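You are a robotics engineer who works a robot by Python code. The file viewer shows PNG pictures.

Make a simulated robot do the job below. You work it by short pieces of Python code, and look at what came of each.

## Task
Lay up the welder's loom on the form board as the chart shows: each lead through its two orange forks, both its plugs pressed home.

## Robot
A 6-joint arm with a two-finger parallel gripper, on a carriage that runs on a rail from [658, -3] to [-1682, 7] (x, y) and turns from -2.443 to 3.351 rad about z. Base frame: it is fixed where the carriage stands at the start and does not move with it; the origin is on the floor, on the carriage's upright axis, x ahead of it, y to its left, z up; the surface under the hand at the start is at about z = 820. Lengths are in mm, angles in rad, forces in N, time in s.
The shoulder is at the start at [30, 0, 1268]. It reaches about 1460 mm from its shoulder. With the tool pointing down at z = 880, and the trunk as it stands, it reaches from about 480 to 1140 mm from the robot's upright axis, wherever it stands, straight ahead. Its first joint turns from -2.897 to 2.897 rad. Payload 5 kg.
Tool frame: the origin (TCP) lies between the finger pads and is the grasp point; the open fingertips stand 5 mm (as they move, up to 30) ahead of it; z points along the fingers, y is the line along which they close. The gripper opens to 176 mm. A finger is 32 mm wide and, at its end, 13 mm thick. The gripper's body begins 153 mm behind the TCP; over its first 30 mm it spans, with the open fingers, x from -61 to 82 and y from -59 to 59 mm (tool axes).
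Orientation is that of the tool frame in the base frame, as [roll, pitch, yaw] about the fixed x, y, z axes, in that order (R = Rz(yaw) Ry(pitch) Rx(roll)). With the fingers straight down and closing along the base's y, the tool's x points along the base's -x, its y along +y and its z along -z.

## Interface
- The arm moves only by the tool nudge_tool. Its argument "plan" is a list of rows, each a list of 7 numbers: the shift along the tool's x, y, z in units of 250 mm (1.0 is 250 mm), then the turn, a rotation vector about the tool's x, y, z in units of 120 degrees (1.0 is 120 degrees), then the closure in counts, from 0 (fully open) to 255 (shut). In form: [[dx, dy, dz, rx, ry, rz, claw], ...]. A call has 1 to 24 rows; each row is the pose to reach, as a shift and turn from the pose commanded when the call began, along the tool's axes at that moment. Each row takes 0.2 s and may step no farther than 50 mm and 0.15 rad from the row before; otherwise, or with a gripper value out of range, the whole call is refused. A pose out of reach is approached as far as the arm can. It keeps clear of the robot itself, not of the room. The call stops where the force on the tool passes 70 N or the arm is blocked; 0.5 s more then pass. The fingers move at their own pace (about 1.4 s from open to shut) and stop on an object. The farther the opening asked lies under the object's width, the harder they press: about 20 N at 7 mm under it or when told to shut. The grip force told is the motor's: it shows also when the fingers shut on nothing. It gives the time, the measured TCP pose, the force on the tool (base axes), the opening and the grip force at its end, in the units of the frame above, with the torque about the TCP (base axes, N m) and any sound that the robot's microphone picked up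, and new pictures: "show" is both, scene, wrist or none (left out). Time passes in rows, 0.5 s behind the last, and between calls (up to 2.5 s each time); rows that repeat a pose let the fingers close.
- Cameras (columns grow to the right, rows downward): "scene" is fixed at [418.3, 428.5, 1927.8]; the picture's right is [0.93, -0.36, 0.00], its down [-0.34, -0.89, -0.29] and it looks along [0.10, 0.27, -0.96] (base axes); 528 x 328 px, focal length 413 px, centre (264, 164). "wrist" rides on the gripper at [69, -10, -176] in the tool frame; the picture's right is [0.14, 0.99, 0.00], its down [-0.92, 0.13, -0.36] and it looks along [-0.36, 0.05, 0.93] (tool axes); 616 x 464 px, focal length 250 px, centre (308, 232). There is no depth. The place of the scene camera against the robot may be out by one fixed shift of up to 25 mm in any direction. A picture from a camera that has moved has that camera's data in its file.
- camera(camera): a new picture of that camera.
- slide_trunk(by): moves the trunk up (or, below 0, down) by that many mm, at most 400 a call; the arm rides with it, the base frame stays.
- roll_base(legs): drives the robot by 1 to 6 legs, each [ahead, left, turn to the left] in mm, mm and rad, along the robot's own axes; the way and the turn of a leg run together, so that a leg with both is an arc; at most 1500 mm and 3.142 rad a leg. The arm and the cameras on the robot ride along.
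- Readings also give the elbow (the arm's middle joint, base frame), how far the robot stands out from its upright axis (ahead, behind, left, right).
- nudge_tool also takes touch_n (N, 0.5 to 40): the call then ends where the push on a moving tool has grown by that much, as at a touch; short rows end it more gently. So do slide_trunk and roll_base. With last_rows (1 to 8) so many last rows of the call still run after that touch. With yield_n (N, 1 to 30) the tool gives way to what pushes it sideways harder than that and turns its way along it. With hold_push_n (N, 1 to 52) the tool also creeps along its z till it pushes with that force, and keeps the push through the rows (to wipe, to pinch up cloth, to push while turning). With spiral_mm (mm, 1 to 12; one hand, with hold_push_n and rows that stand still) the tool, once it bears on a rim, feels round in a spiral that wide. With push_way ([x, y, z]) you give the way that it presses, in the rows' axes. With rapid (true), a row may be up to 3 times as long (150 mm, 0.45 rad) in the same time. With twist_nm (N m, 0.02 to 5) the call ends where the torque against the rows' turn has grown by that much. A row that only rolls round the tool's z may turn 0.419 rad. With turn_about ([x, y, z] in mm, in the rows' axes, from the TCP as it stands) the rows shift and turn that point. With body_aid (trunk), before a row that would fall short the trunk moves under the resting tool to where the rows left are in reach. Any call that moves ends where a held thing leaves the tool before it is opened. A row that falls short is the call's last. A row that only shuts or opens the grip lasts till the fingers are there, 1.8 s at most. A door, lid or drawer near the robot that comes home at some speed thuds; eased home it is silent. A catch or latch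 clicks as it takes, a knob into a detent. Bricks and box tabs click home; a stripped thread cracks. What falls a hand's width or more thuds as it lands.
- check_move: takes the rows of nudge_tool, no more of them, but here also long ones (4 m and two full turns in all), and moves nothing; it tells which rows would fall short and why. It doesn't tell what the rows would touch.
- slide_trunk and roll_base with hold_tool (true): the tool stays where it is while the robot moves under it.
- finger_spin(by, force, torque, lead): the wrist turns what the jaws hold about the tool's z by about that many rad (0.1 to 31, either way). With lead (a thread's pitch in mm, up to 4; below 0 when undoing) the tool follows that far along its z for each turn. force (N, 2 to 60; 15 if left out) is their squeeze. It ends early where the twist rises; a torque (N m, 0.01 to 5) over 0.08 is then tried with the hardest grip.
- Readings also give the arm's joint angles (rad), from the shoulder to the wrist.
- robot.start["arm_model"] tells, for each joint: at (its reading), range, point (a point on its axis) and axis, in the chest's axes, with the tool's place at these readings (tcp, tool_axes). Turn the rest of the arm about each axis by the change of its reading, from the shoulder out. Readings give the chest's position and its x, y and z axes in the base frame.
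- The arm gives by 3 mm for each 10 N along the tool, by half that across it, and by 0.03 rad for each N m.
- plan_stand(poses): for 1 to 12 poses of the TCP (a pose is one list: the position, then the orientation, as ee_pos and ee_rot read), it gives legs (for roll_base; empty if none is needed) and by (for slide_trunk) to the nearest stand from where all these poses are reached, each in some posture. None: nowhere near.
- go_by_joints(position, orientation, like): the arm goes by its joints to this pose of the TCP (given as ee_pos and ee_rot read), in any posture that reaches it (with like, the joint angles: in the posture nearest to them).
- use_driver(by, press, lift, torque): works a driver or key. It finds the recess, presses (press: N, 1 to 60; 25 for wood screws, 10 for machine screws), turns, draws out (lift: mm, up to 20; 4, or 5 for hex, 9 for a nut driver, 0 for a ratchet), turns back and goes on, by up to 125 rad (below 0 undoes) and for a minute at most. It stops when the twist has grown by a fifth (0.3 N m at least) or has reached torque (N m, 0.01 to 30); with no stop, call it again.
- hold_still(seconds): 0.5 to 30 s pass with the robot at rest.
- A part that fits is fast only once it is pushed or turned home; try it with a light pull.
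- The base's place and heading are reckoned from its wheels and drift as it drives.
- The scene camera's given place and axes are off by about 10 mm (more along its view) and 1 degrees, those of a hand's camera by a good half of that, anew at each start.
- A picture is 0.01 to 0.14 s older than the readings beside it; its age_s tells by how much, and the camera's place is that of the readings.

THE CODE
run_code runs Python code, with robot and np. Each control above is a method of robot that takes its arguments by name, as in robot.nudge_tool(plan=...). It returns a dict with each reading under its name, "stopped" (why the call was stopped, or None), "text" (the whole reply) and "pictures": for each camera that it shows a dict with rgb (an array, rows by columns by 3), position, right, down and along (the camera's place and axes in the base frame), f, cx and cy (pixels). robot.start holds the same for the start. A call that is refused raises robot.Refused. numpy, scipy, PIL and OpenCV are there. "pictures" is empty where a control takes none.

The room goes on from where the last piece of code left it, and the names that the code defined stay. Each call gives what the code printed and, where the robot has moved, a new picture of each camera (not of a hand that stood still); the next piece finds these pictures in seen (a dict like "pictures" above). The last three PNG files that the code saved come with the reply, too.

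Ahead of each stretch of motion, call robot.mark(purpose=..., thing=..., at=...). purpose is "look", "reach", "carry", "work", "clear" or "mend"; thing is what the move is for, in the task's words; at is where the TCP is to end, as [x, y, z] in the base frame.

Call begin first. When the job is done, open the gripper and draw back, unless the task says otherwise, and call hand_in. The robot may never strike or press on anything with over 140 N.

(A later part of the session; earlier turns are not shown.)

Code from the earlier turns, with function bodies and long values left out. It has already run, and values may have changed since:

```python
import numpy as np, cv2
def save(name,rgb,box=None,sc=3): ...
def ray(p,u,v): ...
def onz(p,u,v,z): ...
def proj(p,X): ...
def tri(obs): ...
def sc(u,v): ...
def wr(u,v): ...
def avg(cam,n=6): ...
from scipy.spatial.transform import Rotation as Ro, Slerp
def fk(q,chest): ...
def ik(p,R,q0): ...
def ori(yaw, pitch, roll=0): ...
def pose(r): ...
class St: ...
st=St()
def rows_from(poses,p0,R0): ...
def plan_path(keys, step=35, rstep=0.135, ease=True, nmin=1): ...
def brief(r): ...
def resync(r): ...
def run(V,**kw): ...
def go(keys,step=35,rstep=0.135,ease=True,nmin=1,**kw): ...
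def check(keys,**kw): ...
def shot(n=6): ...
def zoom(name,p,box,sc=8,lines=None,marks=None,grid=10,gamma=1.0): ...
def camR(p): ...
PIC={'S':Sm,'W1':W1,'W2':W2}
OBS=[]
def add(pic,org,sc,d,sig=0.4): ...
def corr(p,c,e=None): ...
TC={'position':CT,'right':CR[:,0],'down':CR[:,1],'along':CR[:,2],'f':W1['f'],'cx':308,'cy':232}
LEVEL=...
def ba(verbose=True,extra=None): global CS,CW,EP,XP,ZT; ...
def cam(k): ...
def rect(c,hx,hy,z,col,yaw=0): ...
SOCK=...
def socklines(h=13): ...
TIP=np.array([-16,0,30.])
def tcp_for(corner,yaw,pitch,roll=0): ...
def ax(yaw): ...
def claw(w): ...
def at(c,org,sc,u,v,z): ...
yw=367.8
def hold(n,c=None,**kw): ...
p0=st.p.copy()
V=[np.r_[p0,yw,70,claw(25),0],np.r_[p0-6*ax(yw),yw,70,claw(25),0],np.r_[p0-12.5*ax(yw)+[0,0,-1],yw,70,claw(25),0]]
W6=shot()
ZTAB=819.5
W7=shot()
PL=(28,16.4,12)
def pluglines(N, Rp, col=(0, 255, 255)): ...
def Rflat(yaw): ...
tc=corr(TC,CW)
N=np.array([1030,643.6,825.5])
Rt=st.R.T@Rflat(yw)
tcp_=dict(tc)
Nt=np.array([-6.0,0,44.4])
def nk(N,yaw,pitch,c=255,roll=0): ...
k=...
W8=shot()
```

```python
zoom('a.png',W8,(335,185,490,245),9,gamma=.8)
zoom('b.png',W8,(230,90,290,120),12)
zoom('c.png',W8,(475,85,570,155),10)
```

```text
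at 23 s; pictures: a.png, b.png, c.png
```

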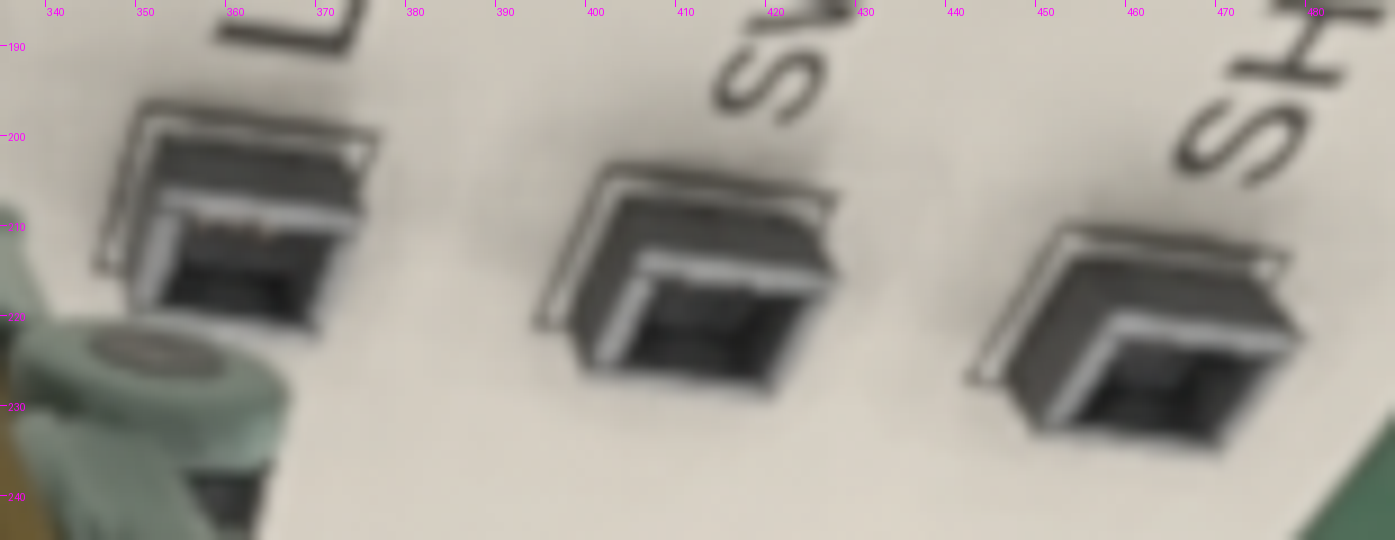

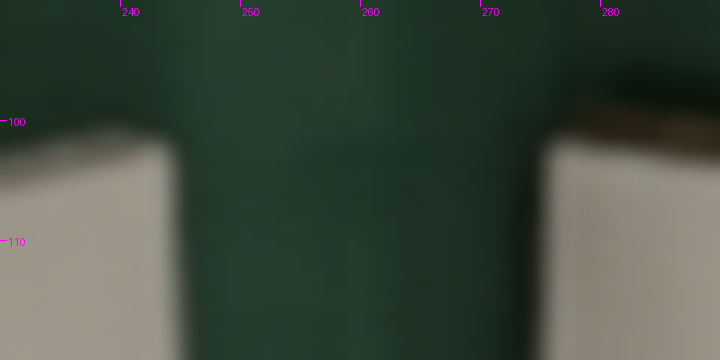

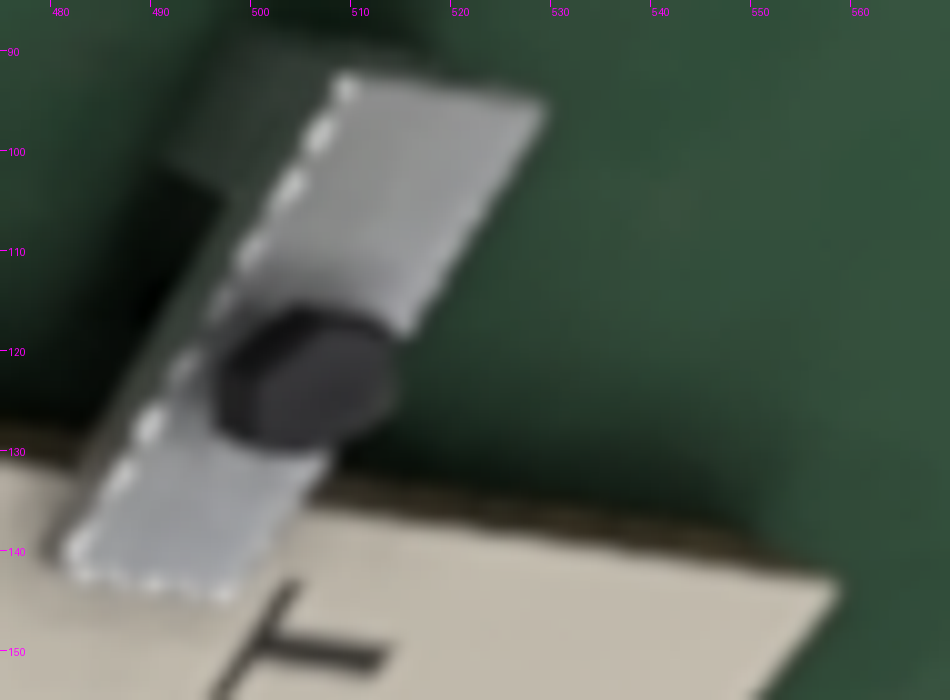

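```python
add('W8',(335,185),9,{'LA++':(143,104),'LA+-':(376,135),'LA-+':(100,270),'SW++':(607,166),'SW+-':(835,196),'SW-+':(538,325),'SH++':(1064,226),'SH+-':(1288,256),'SH-+':(968,380)})
add('W8',(230,90),12,{'chart':(172,140),'BR':(545,136)})
add('W8',(475,85),10,{'FR':(846,583)})
add('W8',(260,160),10,{'FA++':(377,296),'FA+-':(645,331)})
add('W1',(255,180),9,{'FA--':(797,692),'FA-+':(925,706),'FA+-':(778,796),'LA-+':(672,677),'SH--':(22,606)})
add('W2',(230,250),6,{'SW++':(303,175),'SH++':(550,95)})
add('W1',(255,30),8,{'SE+-':(112,243),'SE++':(262,268),'SU+-':(411,290),'SU++':(559,310),'DR+-':(706,332),'DR++':(853,355),'RE+-':(995,374),'RE++':(1141,397)})
LEVEL[2]=sorted({o[1] for o in OBS if o[1][:2] in('LA','SW','SH','FA','BR','FR','SE','SU','DR','RE')})
def extra(X):
    e=[]
    for n in ('LA','SW','SH','FA'):
        for a,b in(('++','+-'),('-+','--')):
            if n+a in X and n+b in X: e.append((X[n+a][0]-X[n+b][0])/0.5)
    return e
ba(extra=extra)
```

```text
W2 mat [-0.9 -0.2]
  finger 1 -1 176.2 [ 0.7 -0.3]
  finger -1 -1 176.2 [ 0.4 -2.1]
  finger 1 1 176.2 [-0.6 -0.6]
  finger -1 1 176.2 [-0.2 -1.2]
  finger 1 -1 37.5 [0.5 0.3]
  finger 1 1 37.5 [-0.6 -0.4]
  finger -1 1 37.5 [-0.9  0.1]
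  finger -1 -1 37.5 [0.5 0.4]
  finger 1 -1 30.4 [ 0.4 -0.2]
  finger 1 1 30.4 [-0.5  0.1]
  finger -1 1 30.4 [-0.7  0.6]
cw [-2.17  1.12  3.75  0.38  0.01  0.14] [0.48 0.69 0.74 0.16 0.11 0.16] cs [-6.42 11.47  2.45 -0.22 -0.71  0.45] zt [29.1 -0.8] [1.2 0.3] cost 37.13807849081836
W1 [ 0.41  0.22 -0.1   0.02 -0.07  0.07]
W2 [-0.23  0.1   0.33 -0.02  0.03 -0.07]
W3 [-1.1   0.02 -0.81  0.03  0.11  0.15]
W8 [ 0.55 -0.37  0.35 -0.16 -0.04  0.05]
BR [971.7 878.3 829.6] [0.8 0.9 1.3]
DR++ [573.2 799.5 829.6] [1.3 1.2 1.3]
DR+- [573.  772.2 829.6] [1.2 1.2 1.3]
FA++ [893.6 853.  829.6] [0.9 0.8 1.3]
FA+- [893.7 825.8 829.7] [0.8 0.7 1.3]
FA-+ [869.4 853.  829.6] [1.  1.  1.3]
FA-- [869.5 825.7 829.6] [1.  1.  1.3]
FR [971.4 638.7 829.5] [0.8 0.7 1.2]
LA++ [893.5 798.6 829.5] [0.8 0.7 1.3]
LA+- [893.4 771.7 829.6] [0.7 0.6 1.2]
LA-+ [869.9 798.4 829.5] [0.8 0.7 1.3]
LA-- [870.1 771.8 829.7] [0.7 0.7 1.3]
RE++ [573.  853.6 829.6] [1.3 1.3 1.3]
RE+- [572.8 826.  829.6] [1.3 1.2 1.3]
SE++ [573.3 690.9 829.6] [1.2 1.3 1.3]
SE+- [572.9 663.7 829.6] [1.2 1.3 1.3]
SH++ [893.2 690.8 829.5] [0.8 0.7 1.3]
SH+- [893.3 664.1 829.6] [0.8 0.8 1.3]
SH-+ [870.  690.8 829.5] [0.7 0.7 1.3]
SH-- [870.  663.4 829.6] [0.8 0.9 1.3]
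SU++ [573.  745.1 829.6] [1.2 1.2 1.3]
SU+- [573.3 718.  829.6] [1.2 1.2 1.3]
SW++ [893.5 744.9 829.6] [0.7 0.6 1.3]
SW+- [893.3 718.  829.6] [0.7 0.6 1.3]
SW-+ [870.2 744.6 829.5] [0.7 0.6 1.3]
SW-- [870.2 717.8 829.6] [0.7 0.6 1.3]
b+ [965.4 542.5 829.6] [1.1 0.9 1.4]
b- [964.2 525.5 829.8] [1.1 1.  1.4]
bs [941.5 535.8 829.7] [1.1 1.  1.4]
chart [971.5 899.9 843.1] [0.8 0.9 1.3]
fl+ [766.3 722.7 869.8] [0.8 0.7 1.3]
fl- [766.4 694.6 869.8] [0.8 0.7 1.3]
fu+ [766.2 822.4 869.9] [1.  0.9 1.3]
fu- [766.7 794.6 870. ] [0.8 0.8 1.3]
k+ [987.8 505.  829.8] [1.2 1.1 1.4]
k- [987.5 488.5 829.8] [1.2 1.1 1.4]
ks [964.8 497.3 829.9] [1.2 1.1 1.4]
mat [1077.6  481.1  818.3] [1.8 1.4 1.9]
r+ [1003.2  648.8  829.7] [1.  0.7 1.4]
r- [1005.7  631.7  829.7] [1.  0.7 1.4]
rs [981.3 636.9 829.9] [0.9 0.7 1.4]
screw [982.5 698.5 837. ] [1.1 0.7 2.2]
y+ [1019.9  583.6  829.8] [1.2 0.9 1.4]
y- [1020.2  566.7  829.9] [1.2 1.  1.4]
ys [997.  575.1 829.7] [1.1 0.9 1.4]
at 23 s; pictures: none, as the robot has not moved
```

```python
for k_,y in zip(['SHUNT','SWITCH','LAMP','FAN'],[677.3,731.3,785.1,839.3]): SOCK[k_]=(881.6,y)
for k_,y in zip(['SENSE','SUPPLY','DRIVER','RELAY'],[677.3,731.5,785.7,839.8]): SOCK[k_]=(561.4,y)
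ZB=829.6
def toolpose(c):
    tc=corr(TC,CW); R=camR(c)@camR(tc).T; return c['position']-R@tc['position'],R
def socklines(h=11):
    L=[]
    for c in SOCK.values(): L+=rect(c,11.7,13.5,ZB,(0,255,0))+rect(c,8.8,11,ZB+h,(255,0,0))
    return L
c8=cam('W8'); P,R=toolpose(c8); print(P,st.p,np.degrees(Ro.from_matrix(R@st.R.T).as_rotvec()))
print('nose',P+R@Nt)
zoom('b.png',c8,(285,180,385,255),13,socklines()+pluglines(P+R@Nt,R@Rt),gamma=.8)
```

```text
[904.58469962 838.10298522 906.32484995] [903.42385009 838.8        907.6702315 ] [ 0.03669696  0.18203401 -0.25385693]
nose [883.63517993 838.22091372 866.72101532]
at 23 s; pictures: b.png
```

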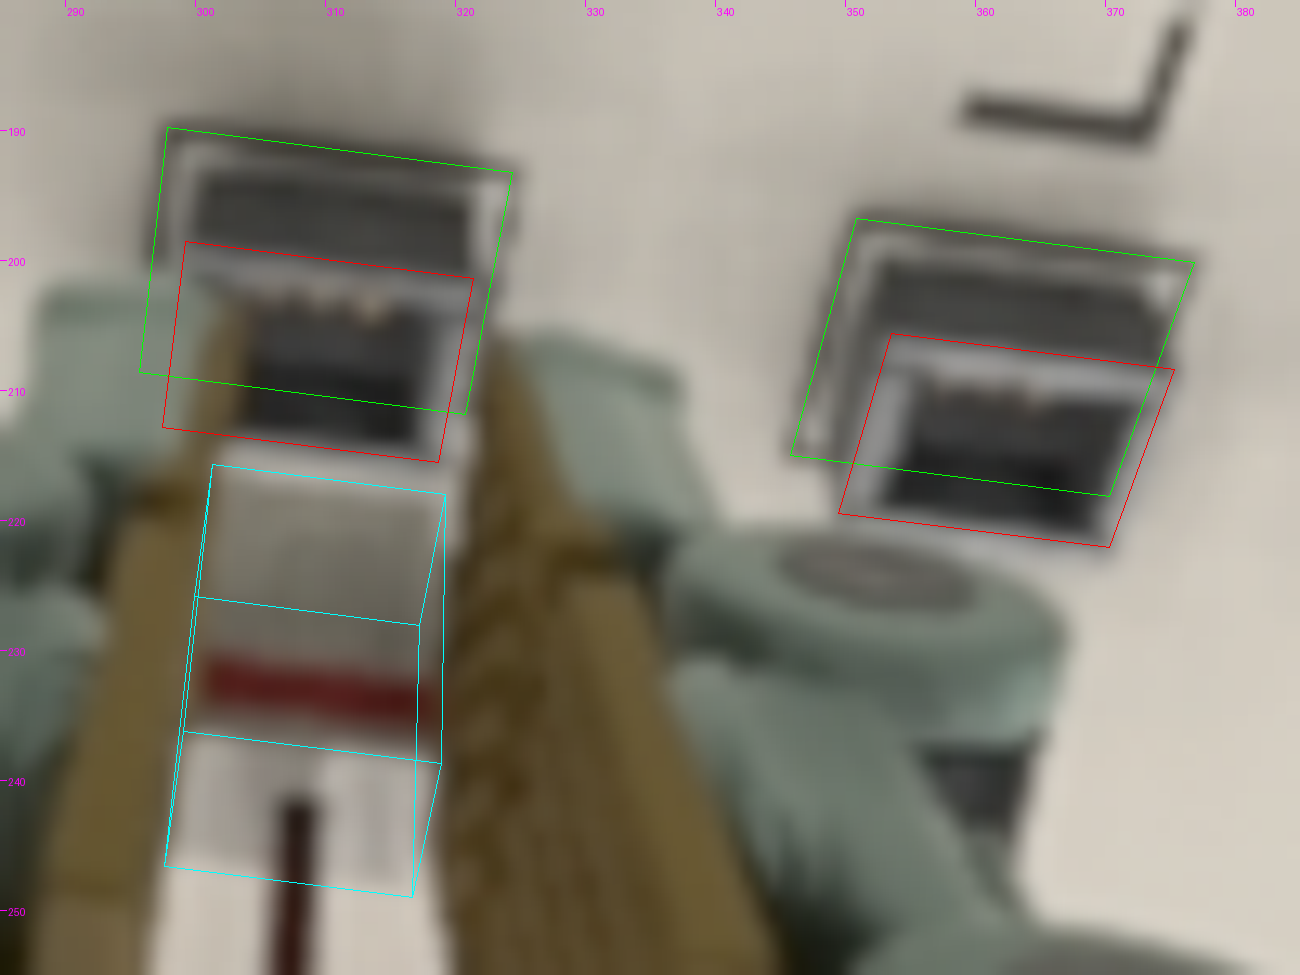

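```python
st.p=P.copy()
def nose_now(r=None):
    p,R=pose(r or st.last); return (p+R@Nt).round(1)
def feed(x,y,zs,yaw,pitch,**kw):
    V=np.array([np.r_[nk([x,y,z],yaw,pitch)[0],yaw,pitch,255,0] for z in zs]); r=run(V,**kw); print('   nose',nose_now()); return r
robot.mark(purpose='work',thing="press the red lead's plug into FAN",at=list(nk([881.8,839.3,830],360,-20)[0]))
r=feed(881.8,839.3,[862,857,852,847,844,842,840,838,836,834,832,830,828],360,-20,touch_n=5)
W9=shot(); zoom('b.png',corr(W9,CW),(275,185,355,260),12,gamma=.8)
```

```text
t 25.3 pos [900.2, 838.8, 878.0] F [-1.7, 0.5, -2.8] T [-0.01, 0.05, -0.02] w 16.0 gf 19.5 stop stopped in row 10: the force on the tool changed by as much as was asked; the commanded pose now lies on the row's line, as far along as the tool got
   > joints allow a turn about the tool's z of: [5.236, -0.698]
   > stopped in row 10: the force on the tool changed by as much as was asked; the commanded pose now lies on the row's line, as far along as the tool got
   err [0. 0. 0.] [0. 0. 0.] q [-1.155, 1.086, 0.0, 1.386, 0.426, 0.864, -2.302]
   nose [879.2 839.  838.4]
at 25 s; pictures: scene, wrist, b.png
```

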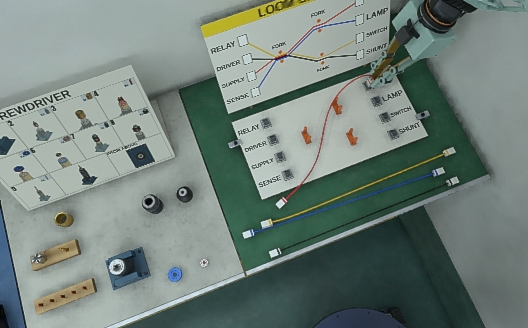

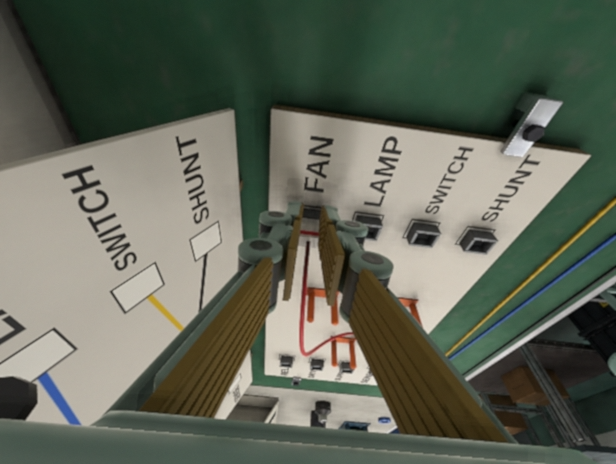

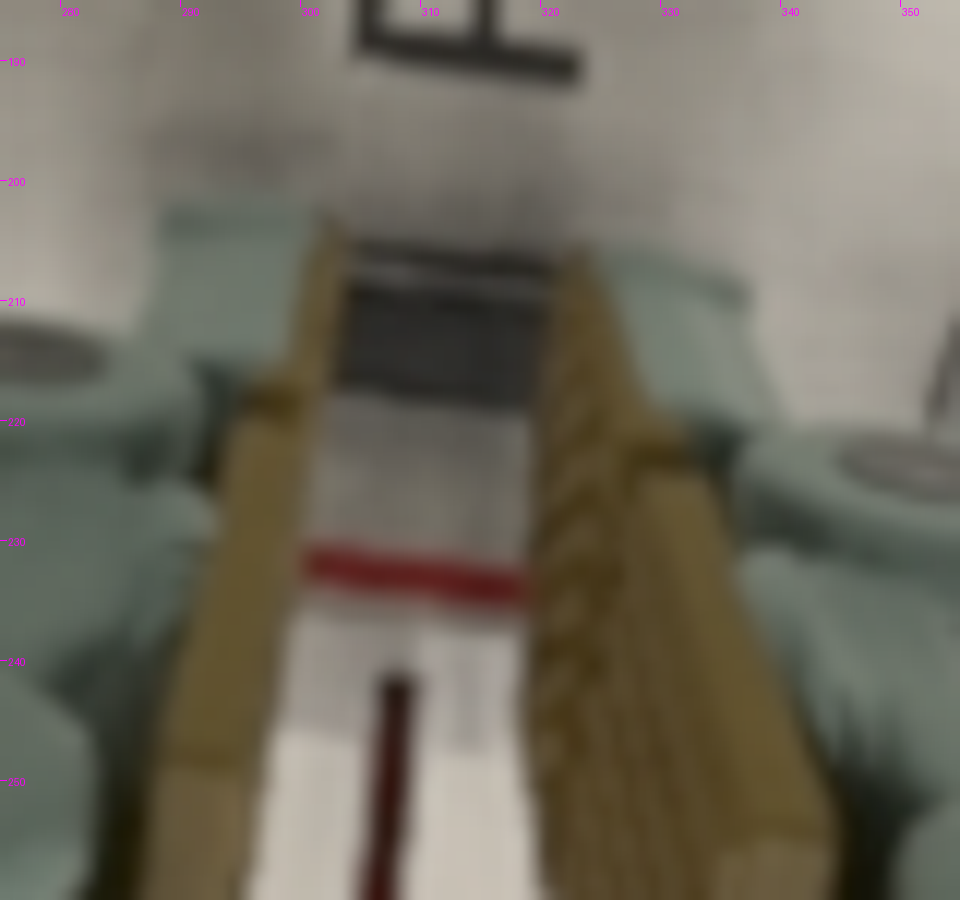

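```python
c9=corr(W9,CW); P,R=toolpose(c9)
zoom('b.png',c9,(285,195,455,260),8,socklines()+pluglines(P+R@Nt,R@Rt),gamma=.8)
print(P+R@Nt)
h=robot.hold_still(seconds=0.5); print(h['text'])
```

```text
[879.49963416 840.67347073 837.90756844]
time_s: 25.8
ee_pos: [900.2, 838.8, 878.0]
ee_rot: [-3.137, 0.353, -0.005]
force: [-2.3, 0.9, -3.6]
mean force: [-2.54, 1.17, -1.99]
wrist_torque: [0.04, 0.06, -0.06]
width: 16.0
grip_force: 19.2
joint angles: [-1.154, 1.084, 0.0, 1.388, 0.428, 0.864, -2.304]
elbow: [878.9, 538.9, 1530.8]
trunk travel left (down, up): [-235.0, 115.0]
robot x, y, heading: [599.1, -5.1, -0.015]
stands out: [474.0, 2517.0, 915.0, 247.0]
chest position: [604.5, -2.2, 1267.7]
chest axes: [[1.0, -0.0098, 0.0], [0.0098, 1.0, -0.0001], [0.0, 0.0001, 1.0]]
at 26 s; pictures: scene, wrist, b.png
```

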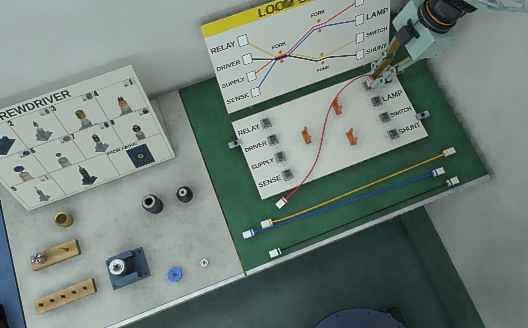

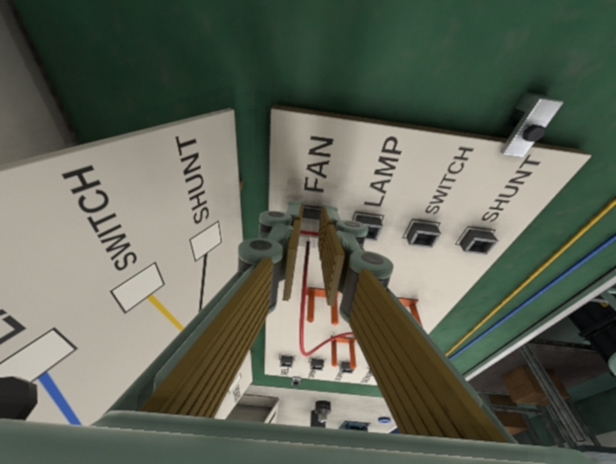

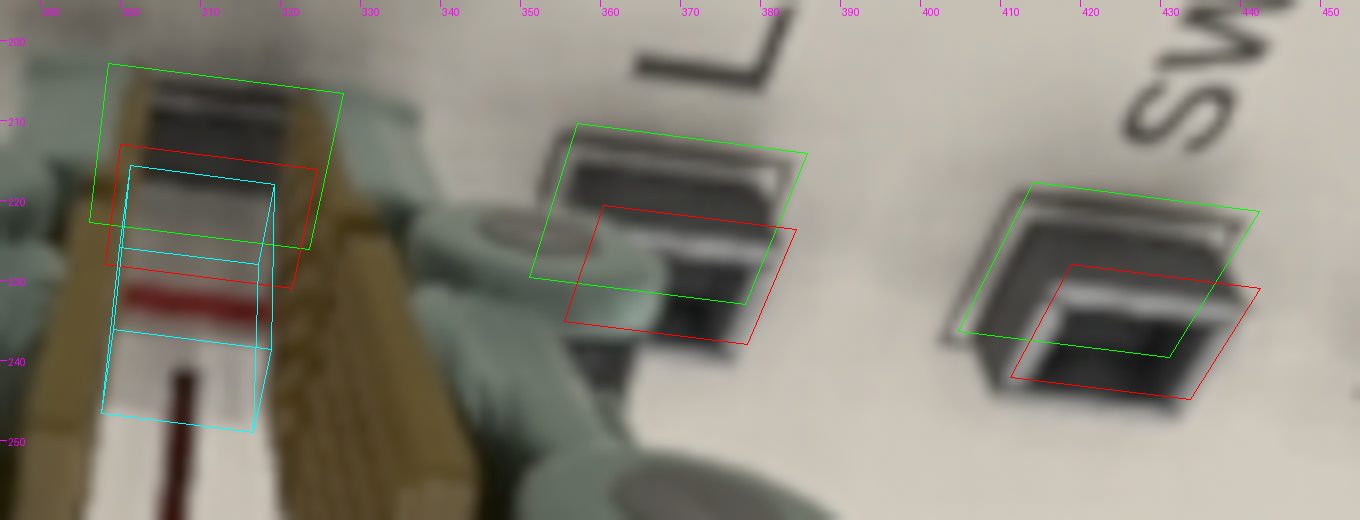

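```python
def shift(ds,c=None,**kw):
    c=st.claw if c is None else c
    V=np.array([np.r_[st.p+np.array(d,float),st.yaw,st.pitch,c,st.roll] for d in ds]); r=run(V,**kw); print('   nose',nose_now()); return r
r=shift([[-0.4,0.3,-z] for z in np.arange(1.5,15.1,1.5)],touch_n=22)
W10=shot(); zoom('b.png',corr(W10,CW),(275,185,355,260),12,gamma=.8)
```

```text
t 27.9 pos [901.1, 839.7, 871.2] F [-2.4, -1.2, 20.7] T [-0.07, 0.5, 0.01] w 16.0 gf 19.4 stop None
   > joints allow a turn about the tool's z of: [5.236, -0.698]
   > heard: snap
   err [1.3 0.6 8.2] [0.   0.57 0.11] q [-1.15, 1.098, 0.0, 1.375, 0.436, 0.871, -2.314]
   nose [879.7 839.9 831.8]
at 28 s; pictures: scene, wrist, b.png
```

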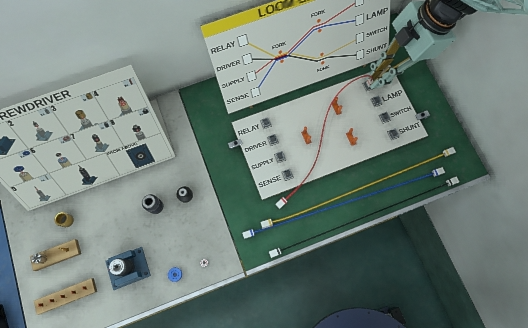

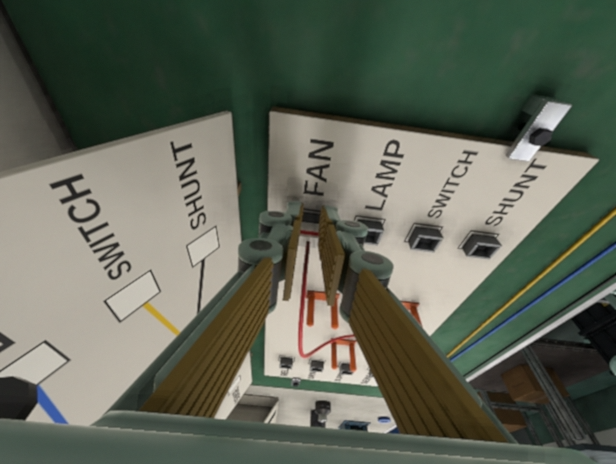

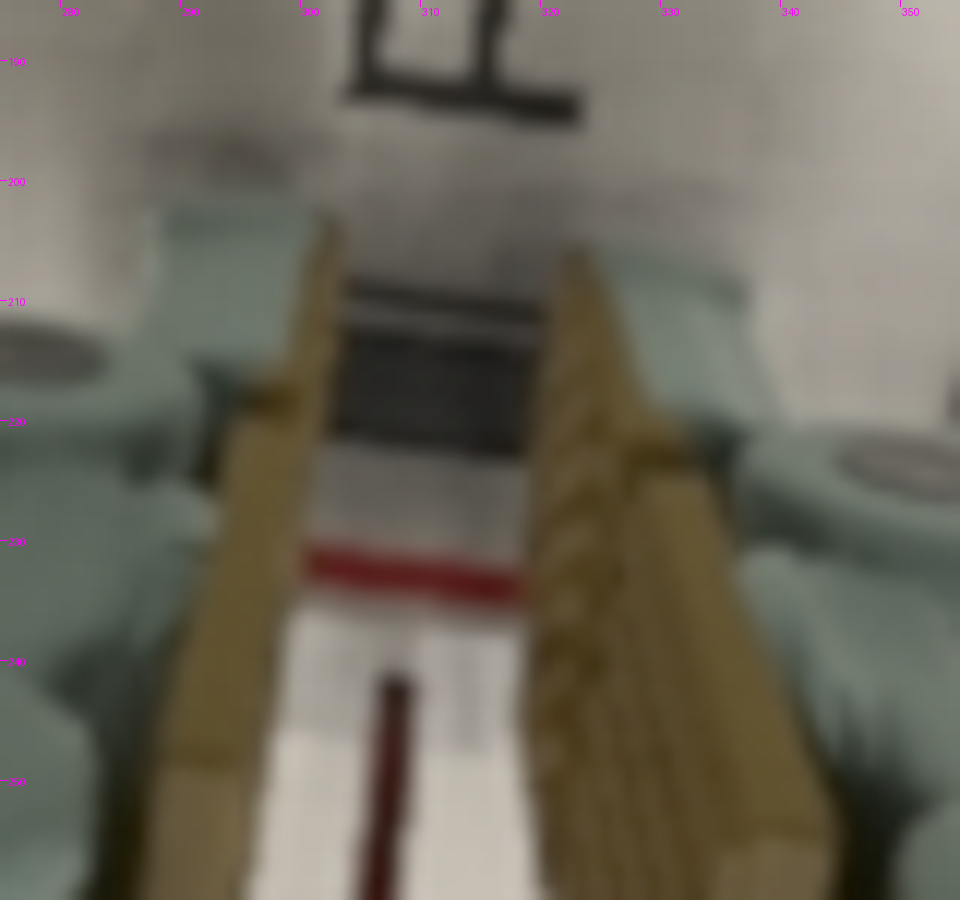

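```python
r=shift([[0,0,4],[0,0,8],[0,0,9.7],[0,0,9.7],[0,0,9.7]])
```

```text
t 29.0 pos [900.7, 839.6, 871.6] F [-1.9, -0.1, -1.9] T [-0.03, -0.01, -0.02] w 16.0 gf 19.1 stop None
   > mean force: [-1.32, 0.23, -2.17]
   > joints allow a turn about the tool's z of: [5.236, -0.698]
   err [ 0.9  0.5 -1.1] [-0.   -0.17  0.06] q [-1.155, 1.091, 0.0, 1.386, 0.428, 0.859, -2.304]
   nose [879.8 839.8 831.9]
at 29 s; pictures: scene, wrist
```

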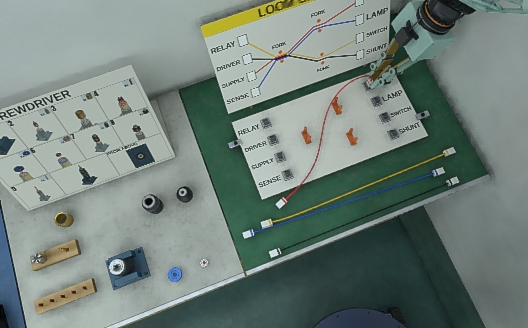

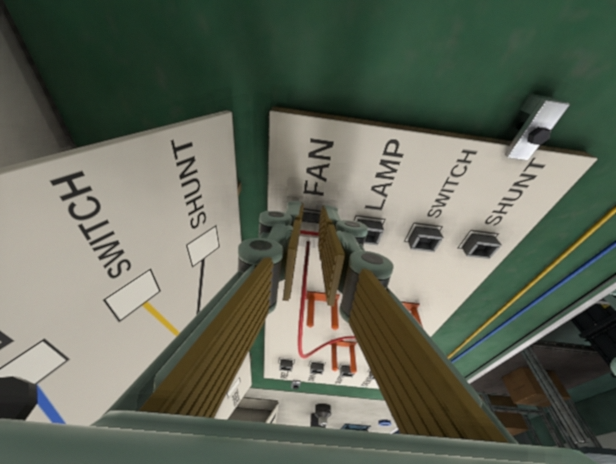

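```python
r=shift([[0,0,1.3]]*3)
S4=avg('scene'); zoom('a.png',S4,(220,40,440,230),6)
```

```text
t 29.7 pos [900.2, 840.2, 873.1] F [0.2, -0.4, -6.0] T [0.03, -0.14, -0.01] w 16.0 gf 20.2 stop None
   > mean force: [-0.25, -0.18, -5.48]
   > joints allow a turn about the tool's z of: [5.236, -0.698]
   err [ 0.4  1.1 -0.9] [-0.   -0.34  0.  ] q [-1.157, 1.089, 0.0, 1.386, 0.424, 0.857, -2.3]
   nose [879.5 840.4 833.4]
at 30 s; pictures: scene, wrist, a.png
```

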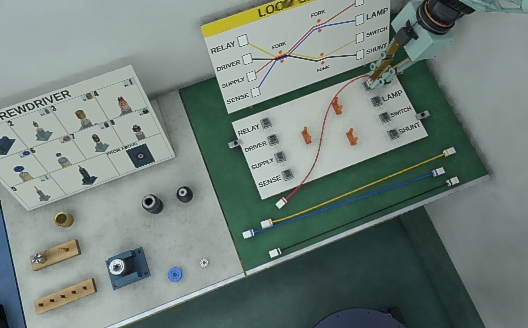

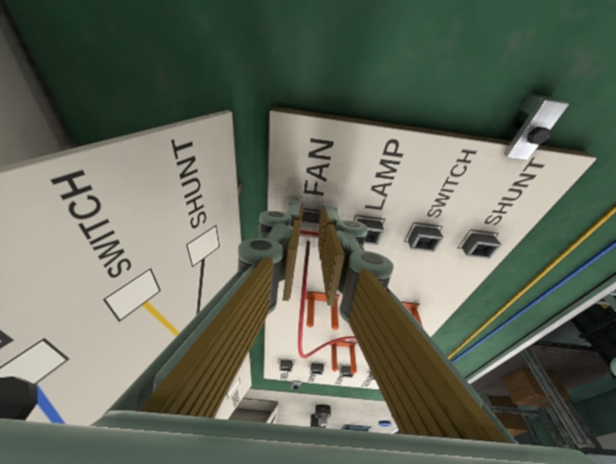

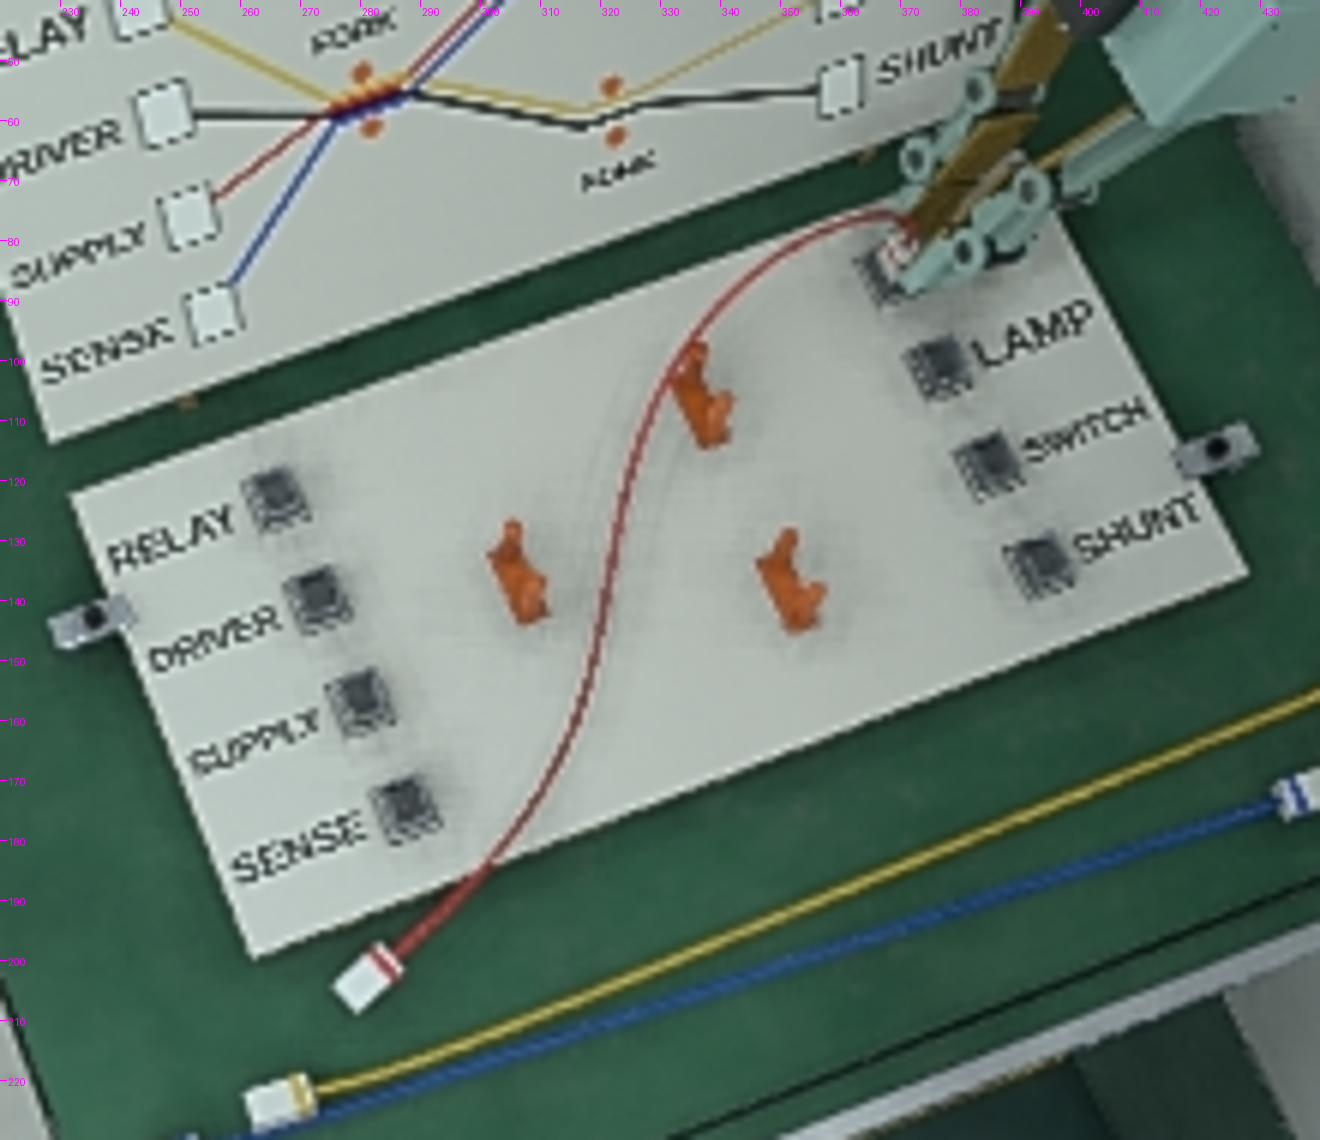

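```python
W11=shot(); c11=corr(W11,CW)
zoom('a.png',c11,(255,230,435,400),7,gamma=.8)
cS=corr(S4,CS)
zoom('b.png',cS,(262,180,312,222),20)
try:
    import mujoco; print('mujoco')
except Exception as e: print(e)
import importlib
for mname in('numba','torch','jax','matplotlib','skimage'):
    print(mname, importlib.util.find_spec(mname) is not None)
```

```text
mujoco
numba False
torch False
jax False
matplotlib False
skimage False
at 30 s; pictures: a.png, b.png
```

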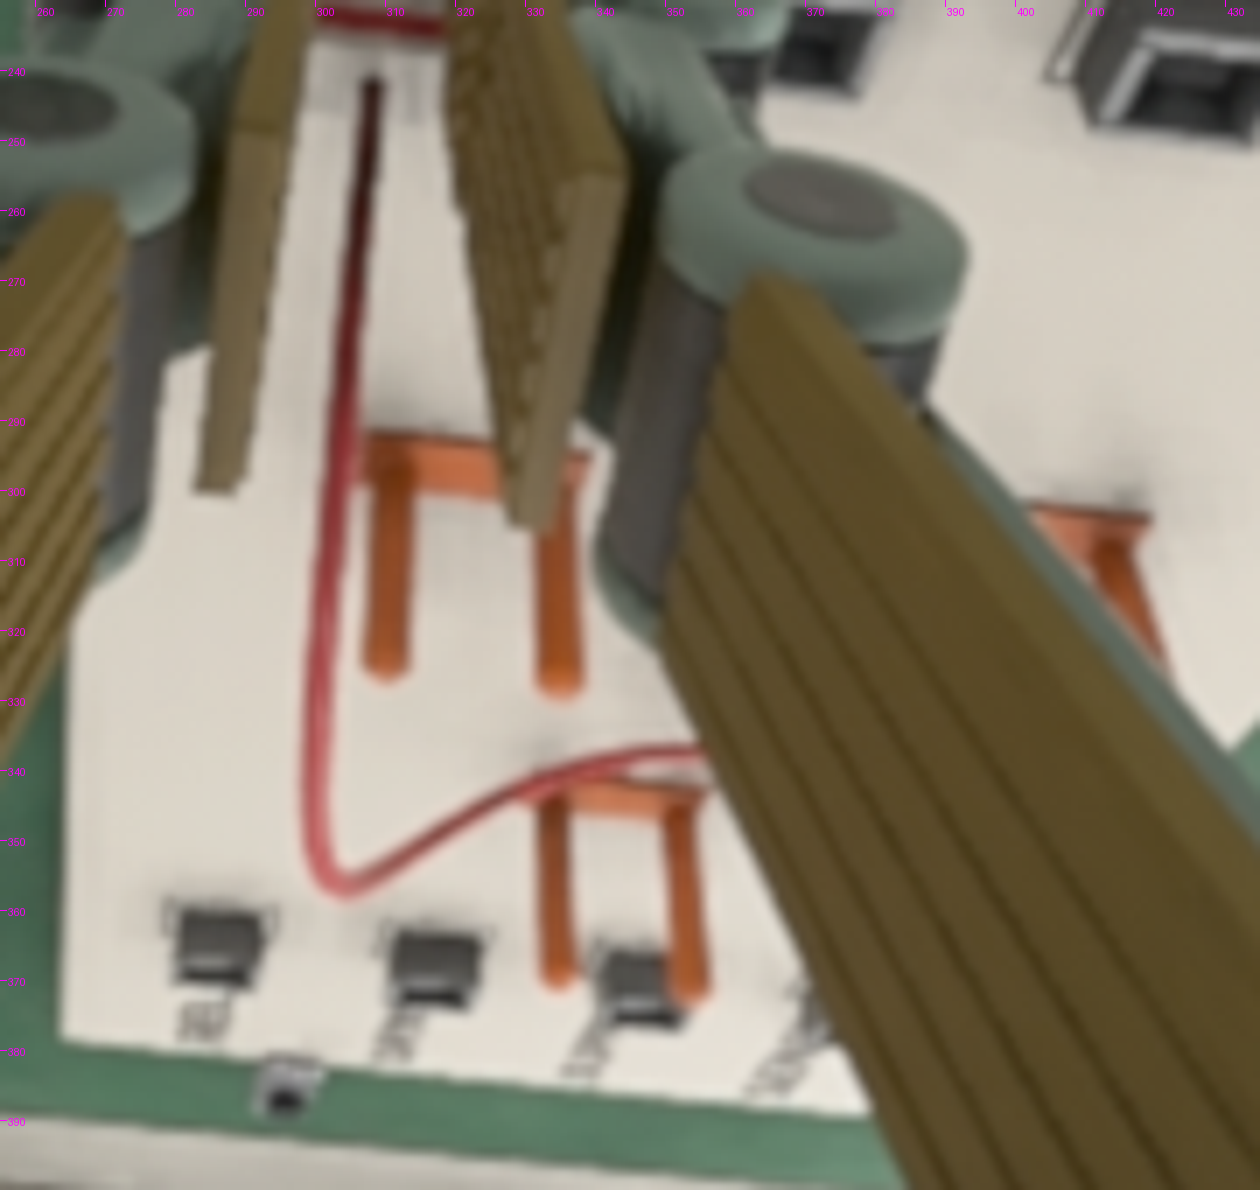

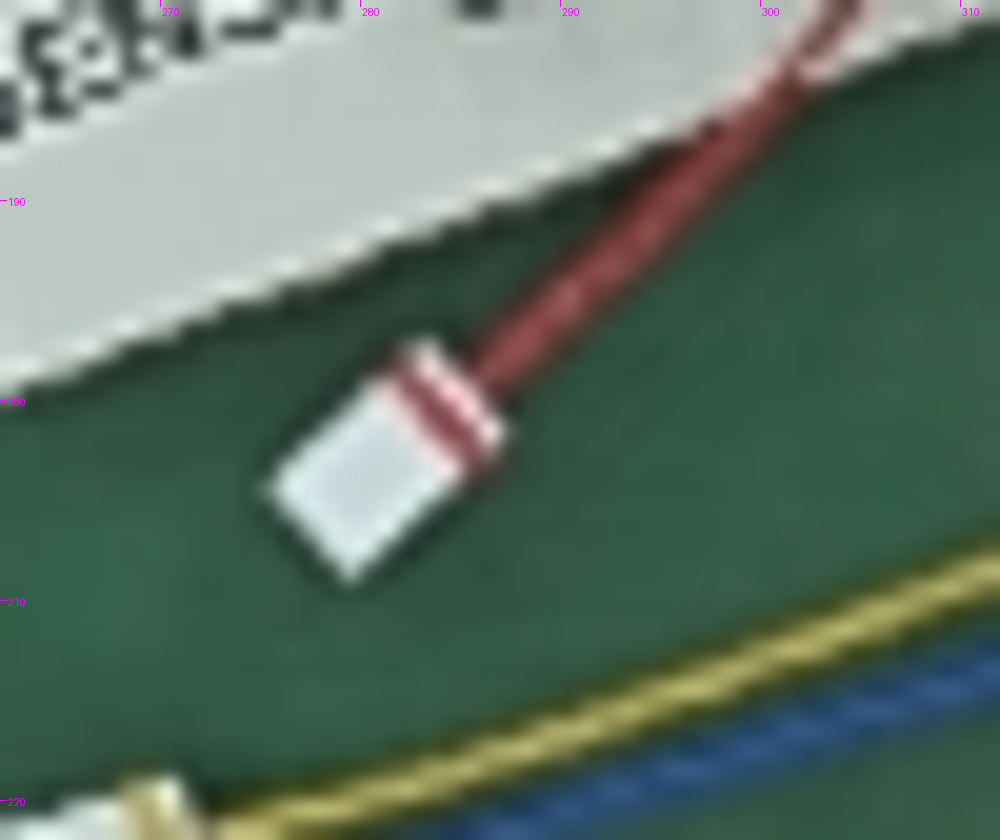

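```python
from scipy.interpolate import splprep,splev
def dense(P,n=600):
    P=np.array(P,float); t,_=splprep(P.T,s=0,k=min(3,len(P)-1)); return np.array(splev(np.linspace(0,1,n),t)).T
Sc=dense(np.array([(912,232),(885,215),(830,225),(770,262),(715,315),(672,380),(640,450),(620,530),(605,610),(590,680),(555,770),(490,865),(440,915),(397,957)])/6+[220,40])
Wc=dense(np.array([(373,80),(358,250),(342,450),(325,650),(314,790),(322,860),(348,888),(420,852),(520,795),(610,762),(700,750)])/7+[255,230])
for i in range(0,600,20):
    u,v=Sc[i]; zs=np.arange(820,980,0.5); X=np.array([onz(cS,u,v,z) for z in zs]); uv=np.array([proj(c11,x) for x in X])
    d=np.linalg.norm(uv[:,None]-Wc[None],axis=2).min(1)
    loc=[j for j in range(1,len(d)-1) if d[j]<=d[j-1] and d[j]<d[j+1] and d[j]<1.5]
    print(i,[X[j].round().tolist() for j in loc])
for u,v in [(262,490),(350,586),(420,335),(510,432)]: print(at(cS,(262,180),20,u,v,ZB))
print('f1 tips',tri([(cam('W1'),255+502/8,30+765/8),(c11,255+690/7,230+985/7)]),tri([(cam('W1'),255+656/8,30+779/8),(c11,255+558/7,230+972/7)]))
```

```text
0 [[883.0, 840.0, 872.0], [856.0, 816.0, 931.0]]
20 [[860.0, 839.0, 906.0], [847.0, 827.0, 934.0]]
40 [[840.0, 838.0, 920.0], [834.0, 832.0, 933.0]]
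60 [[824.0, 836.0, 922.0], [822.0, 835.0, 925.0]]
80 [[810.0, 835.0, 918.0]]
100 [[799.0, 835.0, 909.0], [796.0, 832.0, 915.0]]
120 [[789.0, 834.0, 896.0], [783.0, 828.0, 912.0]]
140 [[780.0, 834.0, 880.0], [771.0, 824.0, 905.0]]
160 [[773.0, 833.0, 861.0], [760.0, 818.0, 898.0]]
180 [[768.0, 832.0, 837.0], [750.0, 812.0, 890.0]]
200 [[741.0, 806.0, 880.0]]
220 [[731.0, 798.0, 872.0]]
240 [[722.0, 789.0, 864.0]]
260 [[714.0, 779.0, 856.0]]
280 [[707.0, 768.0, 850.0]]
300 [[700.0, 757.0, 844.0]]
320 []
340 []
360 []
380 []
400 []
420 []
440 []
460 []
480 []
500 []
520 []
540 []
560 []
580 []
[498.9 613.3 829.6]
[505.  596.9 829.6]
[526.6 625.2 829.6]
[532.8 608.5 829.6]
f1 tips (array([651.22291165, 744.87457975, 867.68739557]), [array([ 0.4, -0.1]), array([ 0.5, -0. ])]) (array([650.11569273, 772.19507456, 867.33871332]), [array([ 0.3, -0. ]), array([ 0.3, -0. ])])
at 30 s; pictures: none, as the robot has not moved
```

```python
from scipy.optimize import minimize
def elast2d(L,Lg,span=None,th0=None,n=50,zf=-26.5,H=0,th1=-np.pi/2):
    h=L/n
    def xy(th): return np.r_[0,np.cumsum(h*np.cos(th))],np.r_[0,np.cumsum(h*np.sin(th))]
    def E(th):
        x,z=xy(th); d=np.diff(np.r_[np.pi/2,th]); w=np.ones(n); w[0]=2
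        e=0.5*Lg**3*np.sum(w*d*d)/h+h*z.sum()+50*np.sum(np.minimum(z-zf,0)**2)+H*(-x[-1])
        if span is not None: e+=0.5*Lg**3*2*(th[-1]-th1)**2/h+50*((x[-1]-span)**2+z[-1]**2)
        return e/1e3
    sN=(np.arange(n)+.5)/n
    if th0 is None: th0=np.interp(sN,[0,.12,.25,.45,.55,.75,.88,1],[1.5,0,-.7,0,0,.7,0,-1.5]) if span else np.interp(sN,[0,.2,.35,.55,1],[1.5,0,-.6,0,0])
    o=minimize(E,th0,method='BFGS'); return xy(o.x)
for Lg in (50,60,70,80,90):
    x,z=elast2d(497,Lg); i=z.argmax(); print('free',Lg,'peak',x[i].round(),(z[i]+859).round(),'z@118',(np.interp(118,x,z)+859).round(),'z@164',(np.interp(164,x,z)+859).round(),'land',x[np.argmax((z<-25.5))].round())
    x,z=elast2d(497,Lg,338); i=z.argmax(); print('  both',Lg,'peak',x[i].round(),(z[i]+859).round(),'z@120',(np.interp(120,x,z)+859).round(),'z@244',(np.interp(244,x,z)+859).round(),'mid',(np.interp(169,x,z)+859).round())
```

```text
free 50 peak 28.0 881.0 z@118 837.0 z@164 832.0 land 136.0
  both 50 peak 25.0 924.0 z@120 832.0 z@244 844.0 mid 832.0
free 60 peak 36.0 885.0 z@118 846.0 z@164 833.0 land 163.0
  both 60 peak 37.0 919.0 z@120 841.0 z@244 865.0 mid 832.0
free 70 peak 43.0 890.0 z@118 856.0 z@164 838.0 land 190.0
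  both 70 peak 47.0 921.0 z@120 850.0 z@244 881.0 mid 831.0
free 80 peak 40.0 895.0 z@118 867.0 z@164 845.0 land 226.0
  both 80 peak 47.0 922.0 z@120 855.0 z@244 887.0 mid 831.0
free 90 peak 47.0 900.0 z@118 878.0 z@164 854.0 land 253.0
  both 90 peak 48.0 922.0 z@120 857.0 z@244 888.0 mid 832.0
at 30 s; pictures: none, as the robot has not moved
```

```python
robot.mark(purpose='clear',thing="red lead's plug in FAN",at=list(st.p+[0,0,80]))
p0=st.p.copy(); st.yaw,st.pitch,st.roll=360,-20,0
r=run(np.array([np.r_[p0+[0,0,-2],360,-20,claw(30),0]]))
nose=np.array([502,605.1,ZTAB]); yw=203
lat=np.array([0.39,-0.92,0])
c=nose-10*ax(yw)+2*lat+[0,0,32]
k=[(p0+[2,0,45],360,-18,claw(30)),(p0+[-5,-10,110],350,-8,claw(28)),([790,750,1020],290,12,claw(26)),([610,650,950],220,46,claw(26)),(tcp_for(c,yw,60),yw,60,claw(26))]
check(k)
V=plan_path(k,step=40)
r=run(V[:3])if False else None
robot.mark(purpose='reach',thing="red lead's left plug",at=list(tcp_for(nose-20*ax(yw),yw,60)))
r=run(V)
W12=shot(); save('a.png',W12['rgb'],None,2)
c12=corr(W12,CW)
zoom('b.png',c12,(260,190,380,310),9,pluglines(nose+[0,0,6],Rflat(yw)),gamma=.8)
```

```text
t 30.5 pos [902.7, 842.0, 873.1] F [0.0, 0.3, -0.8] T [0.03, 0.01, 0.03] w 29.9 gf 0.1 stop None
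   > joints allow a turn about the tool's z of: [5.236, -0.698]
   err [2.9 2.9 1.1] [-0.41  0.05  0.15] q [-1.157, 1.096, 0.0, 1.37, 0.414, 0.876, -2.295]
27 rows
every row is in reach
t 33.8 pos [780.5, 745.3, 1021.4] F [0.0, 0.5, 0.3] T [0.01, 0.03, 0.02] w 26.2 gf 0.1 stop None
   > joints allow a turn about the tool's z of: [3.316, -2.618]
t 36.8 pos [531.0, 613.9, 881.7] F [-0.1, 0.0, -0.1] T [0.03, -0.06, -0.01] w 26.2 gf 0.0 stop None
   > joints allow a turn about the tool's z of: [2.793, -3.142]
   err [ 2.5 -0.3  1.3] [-0.29 -0.01  0.43] q [-1.363, 1.14, 0.0, 1.794, 0.86, 1.178, 0.187]
at 37 s; pictures: scene, wrist, a.png, b.png
```

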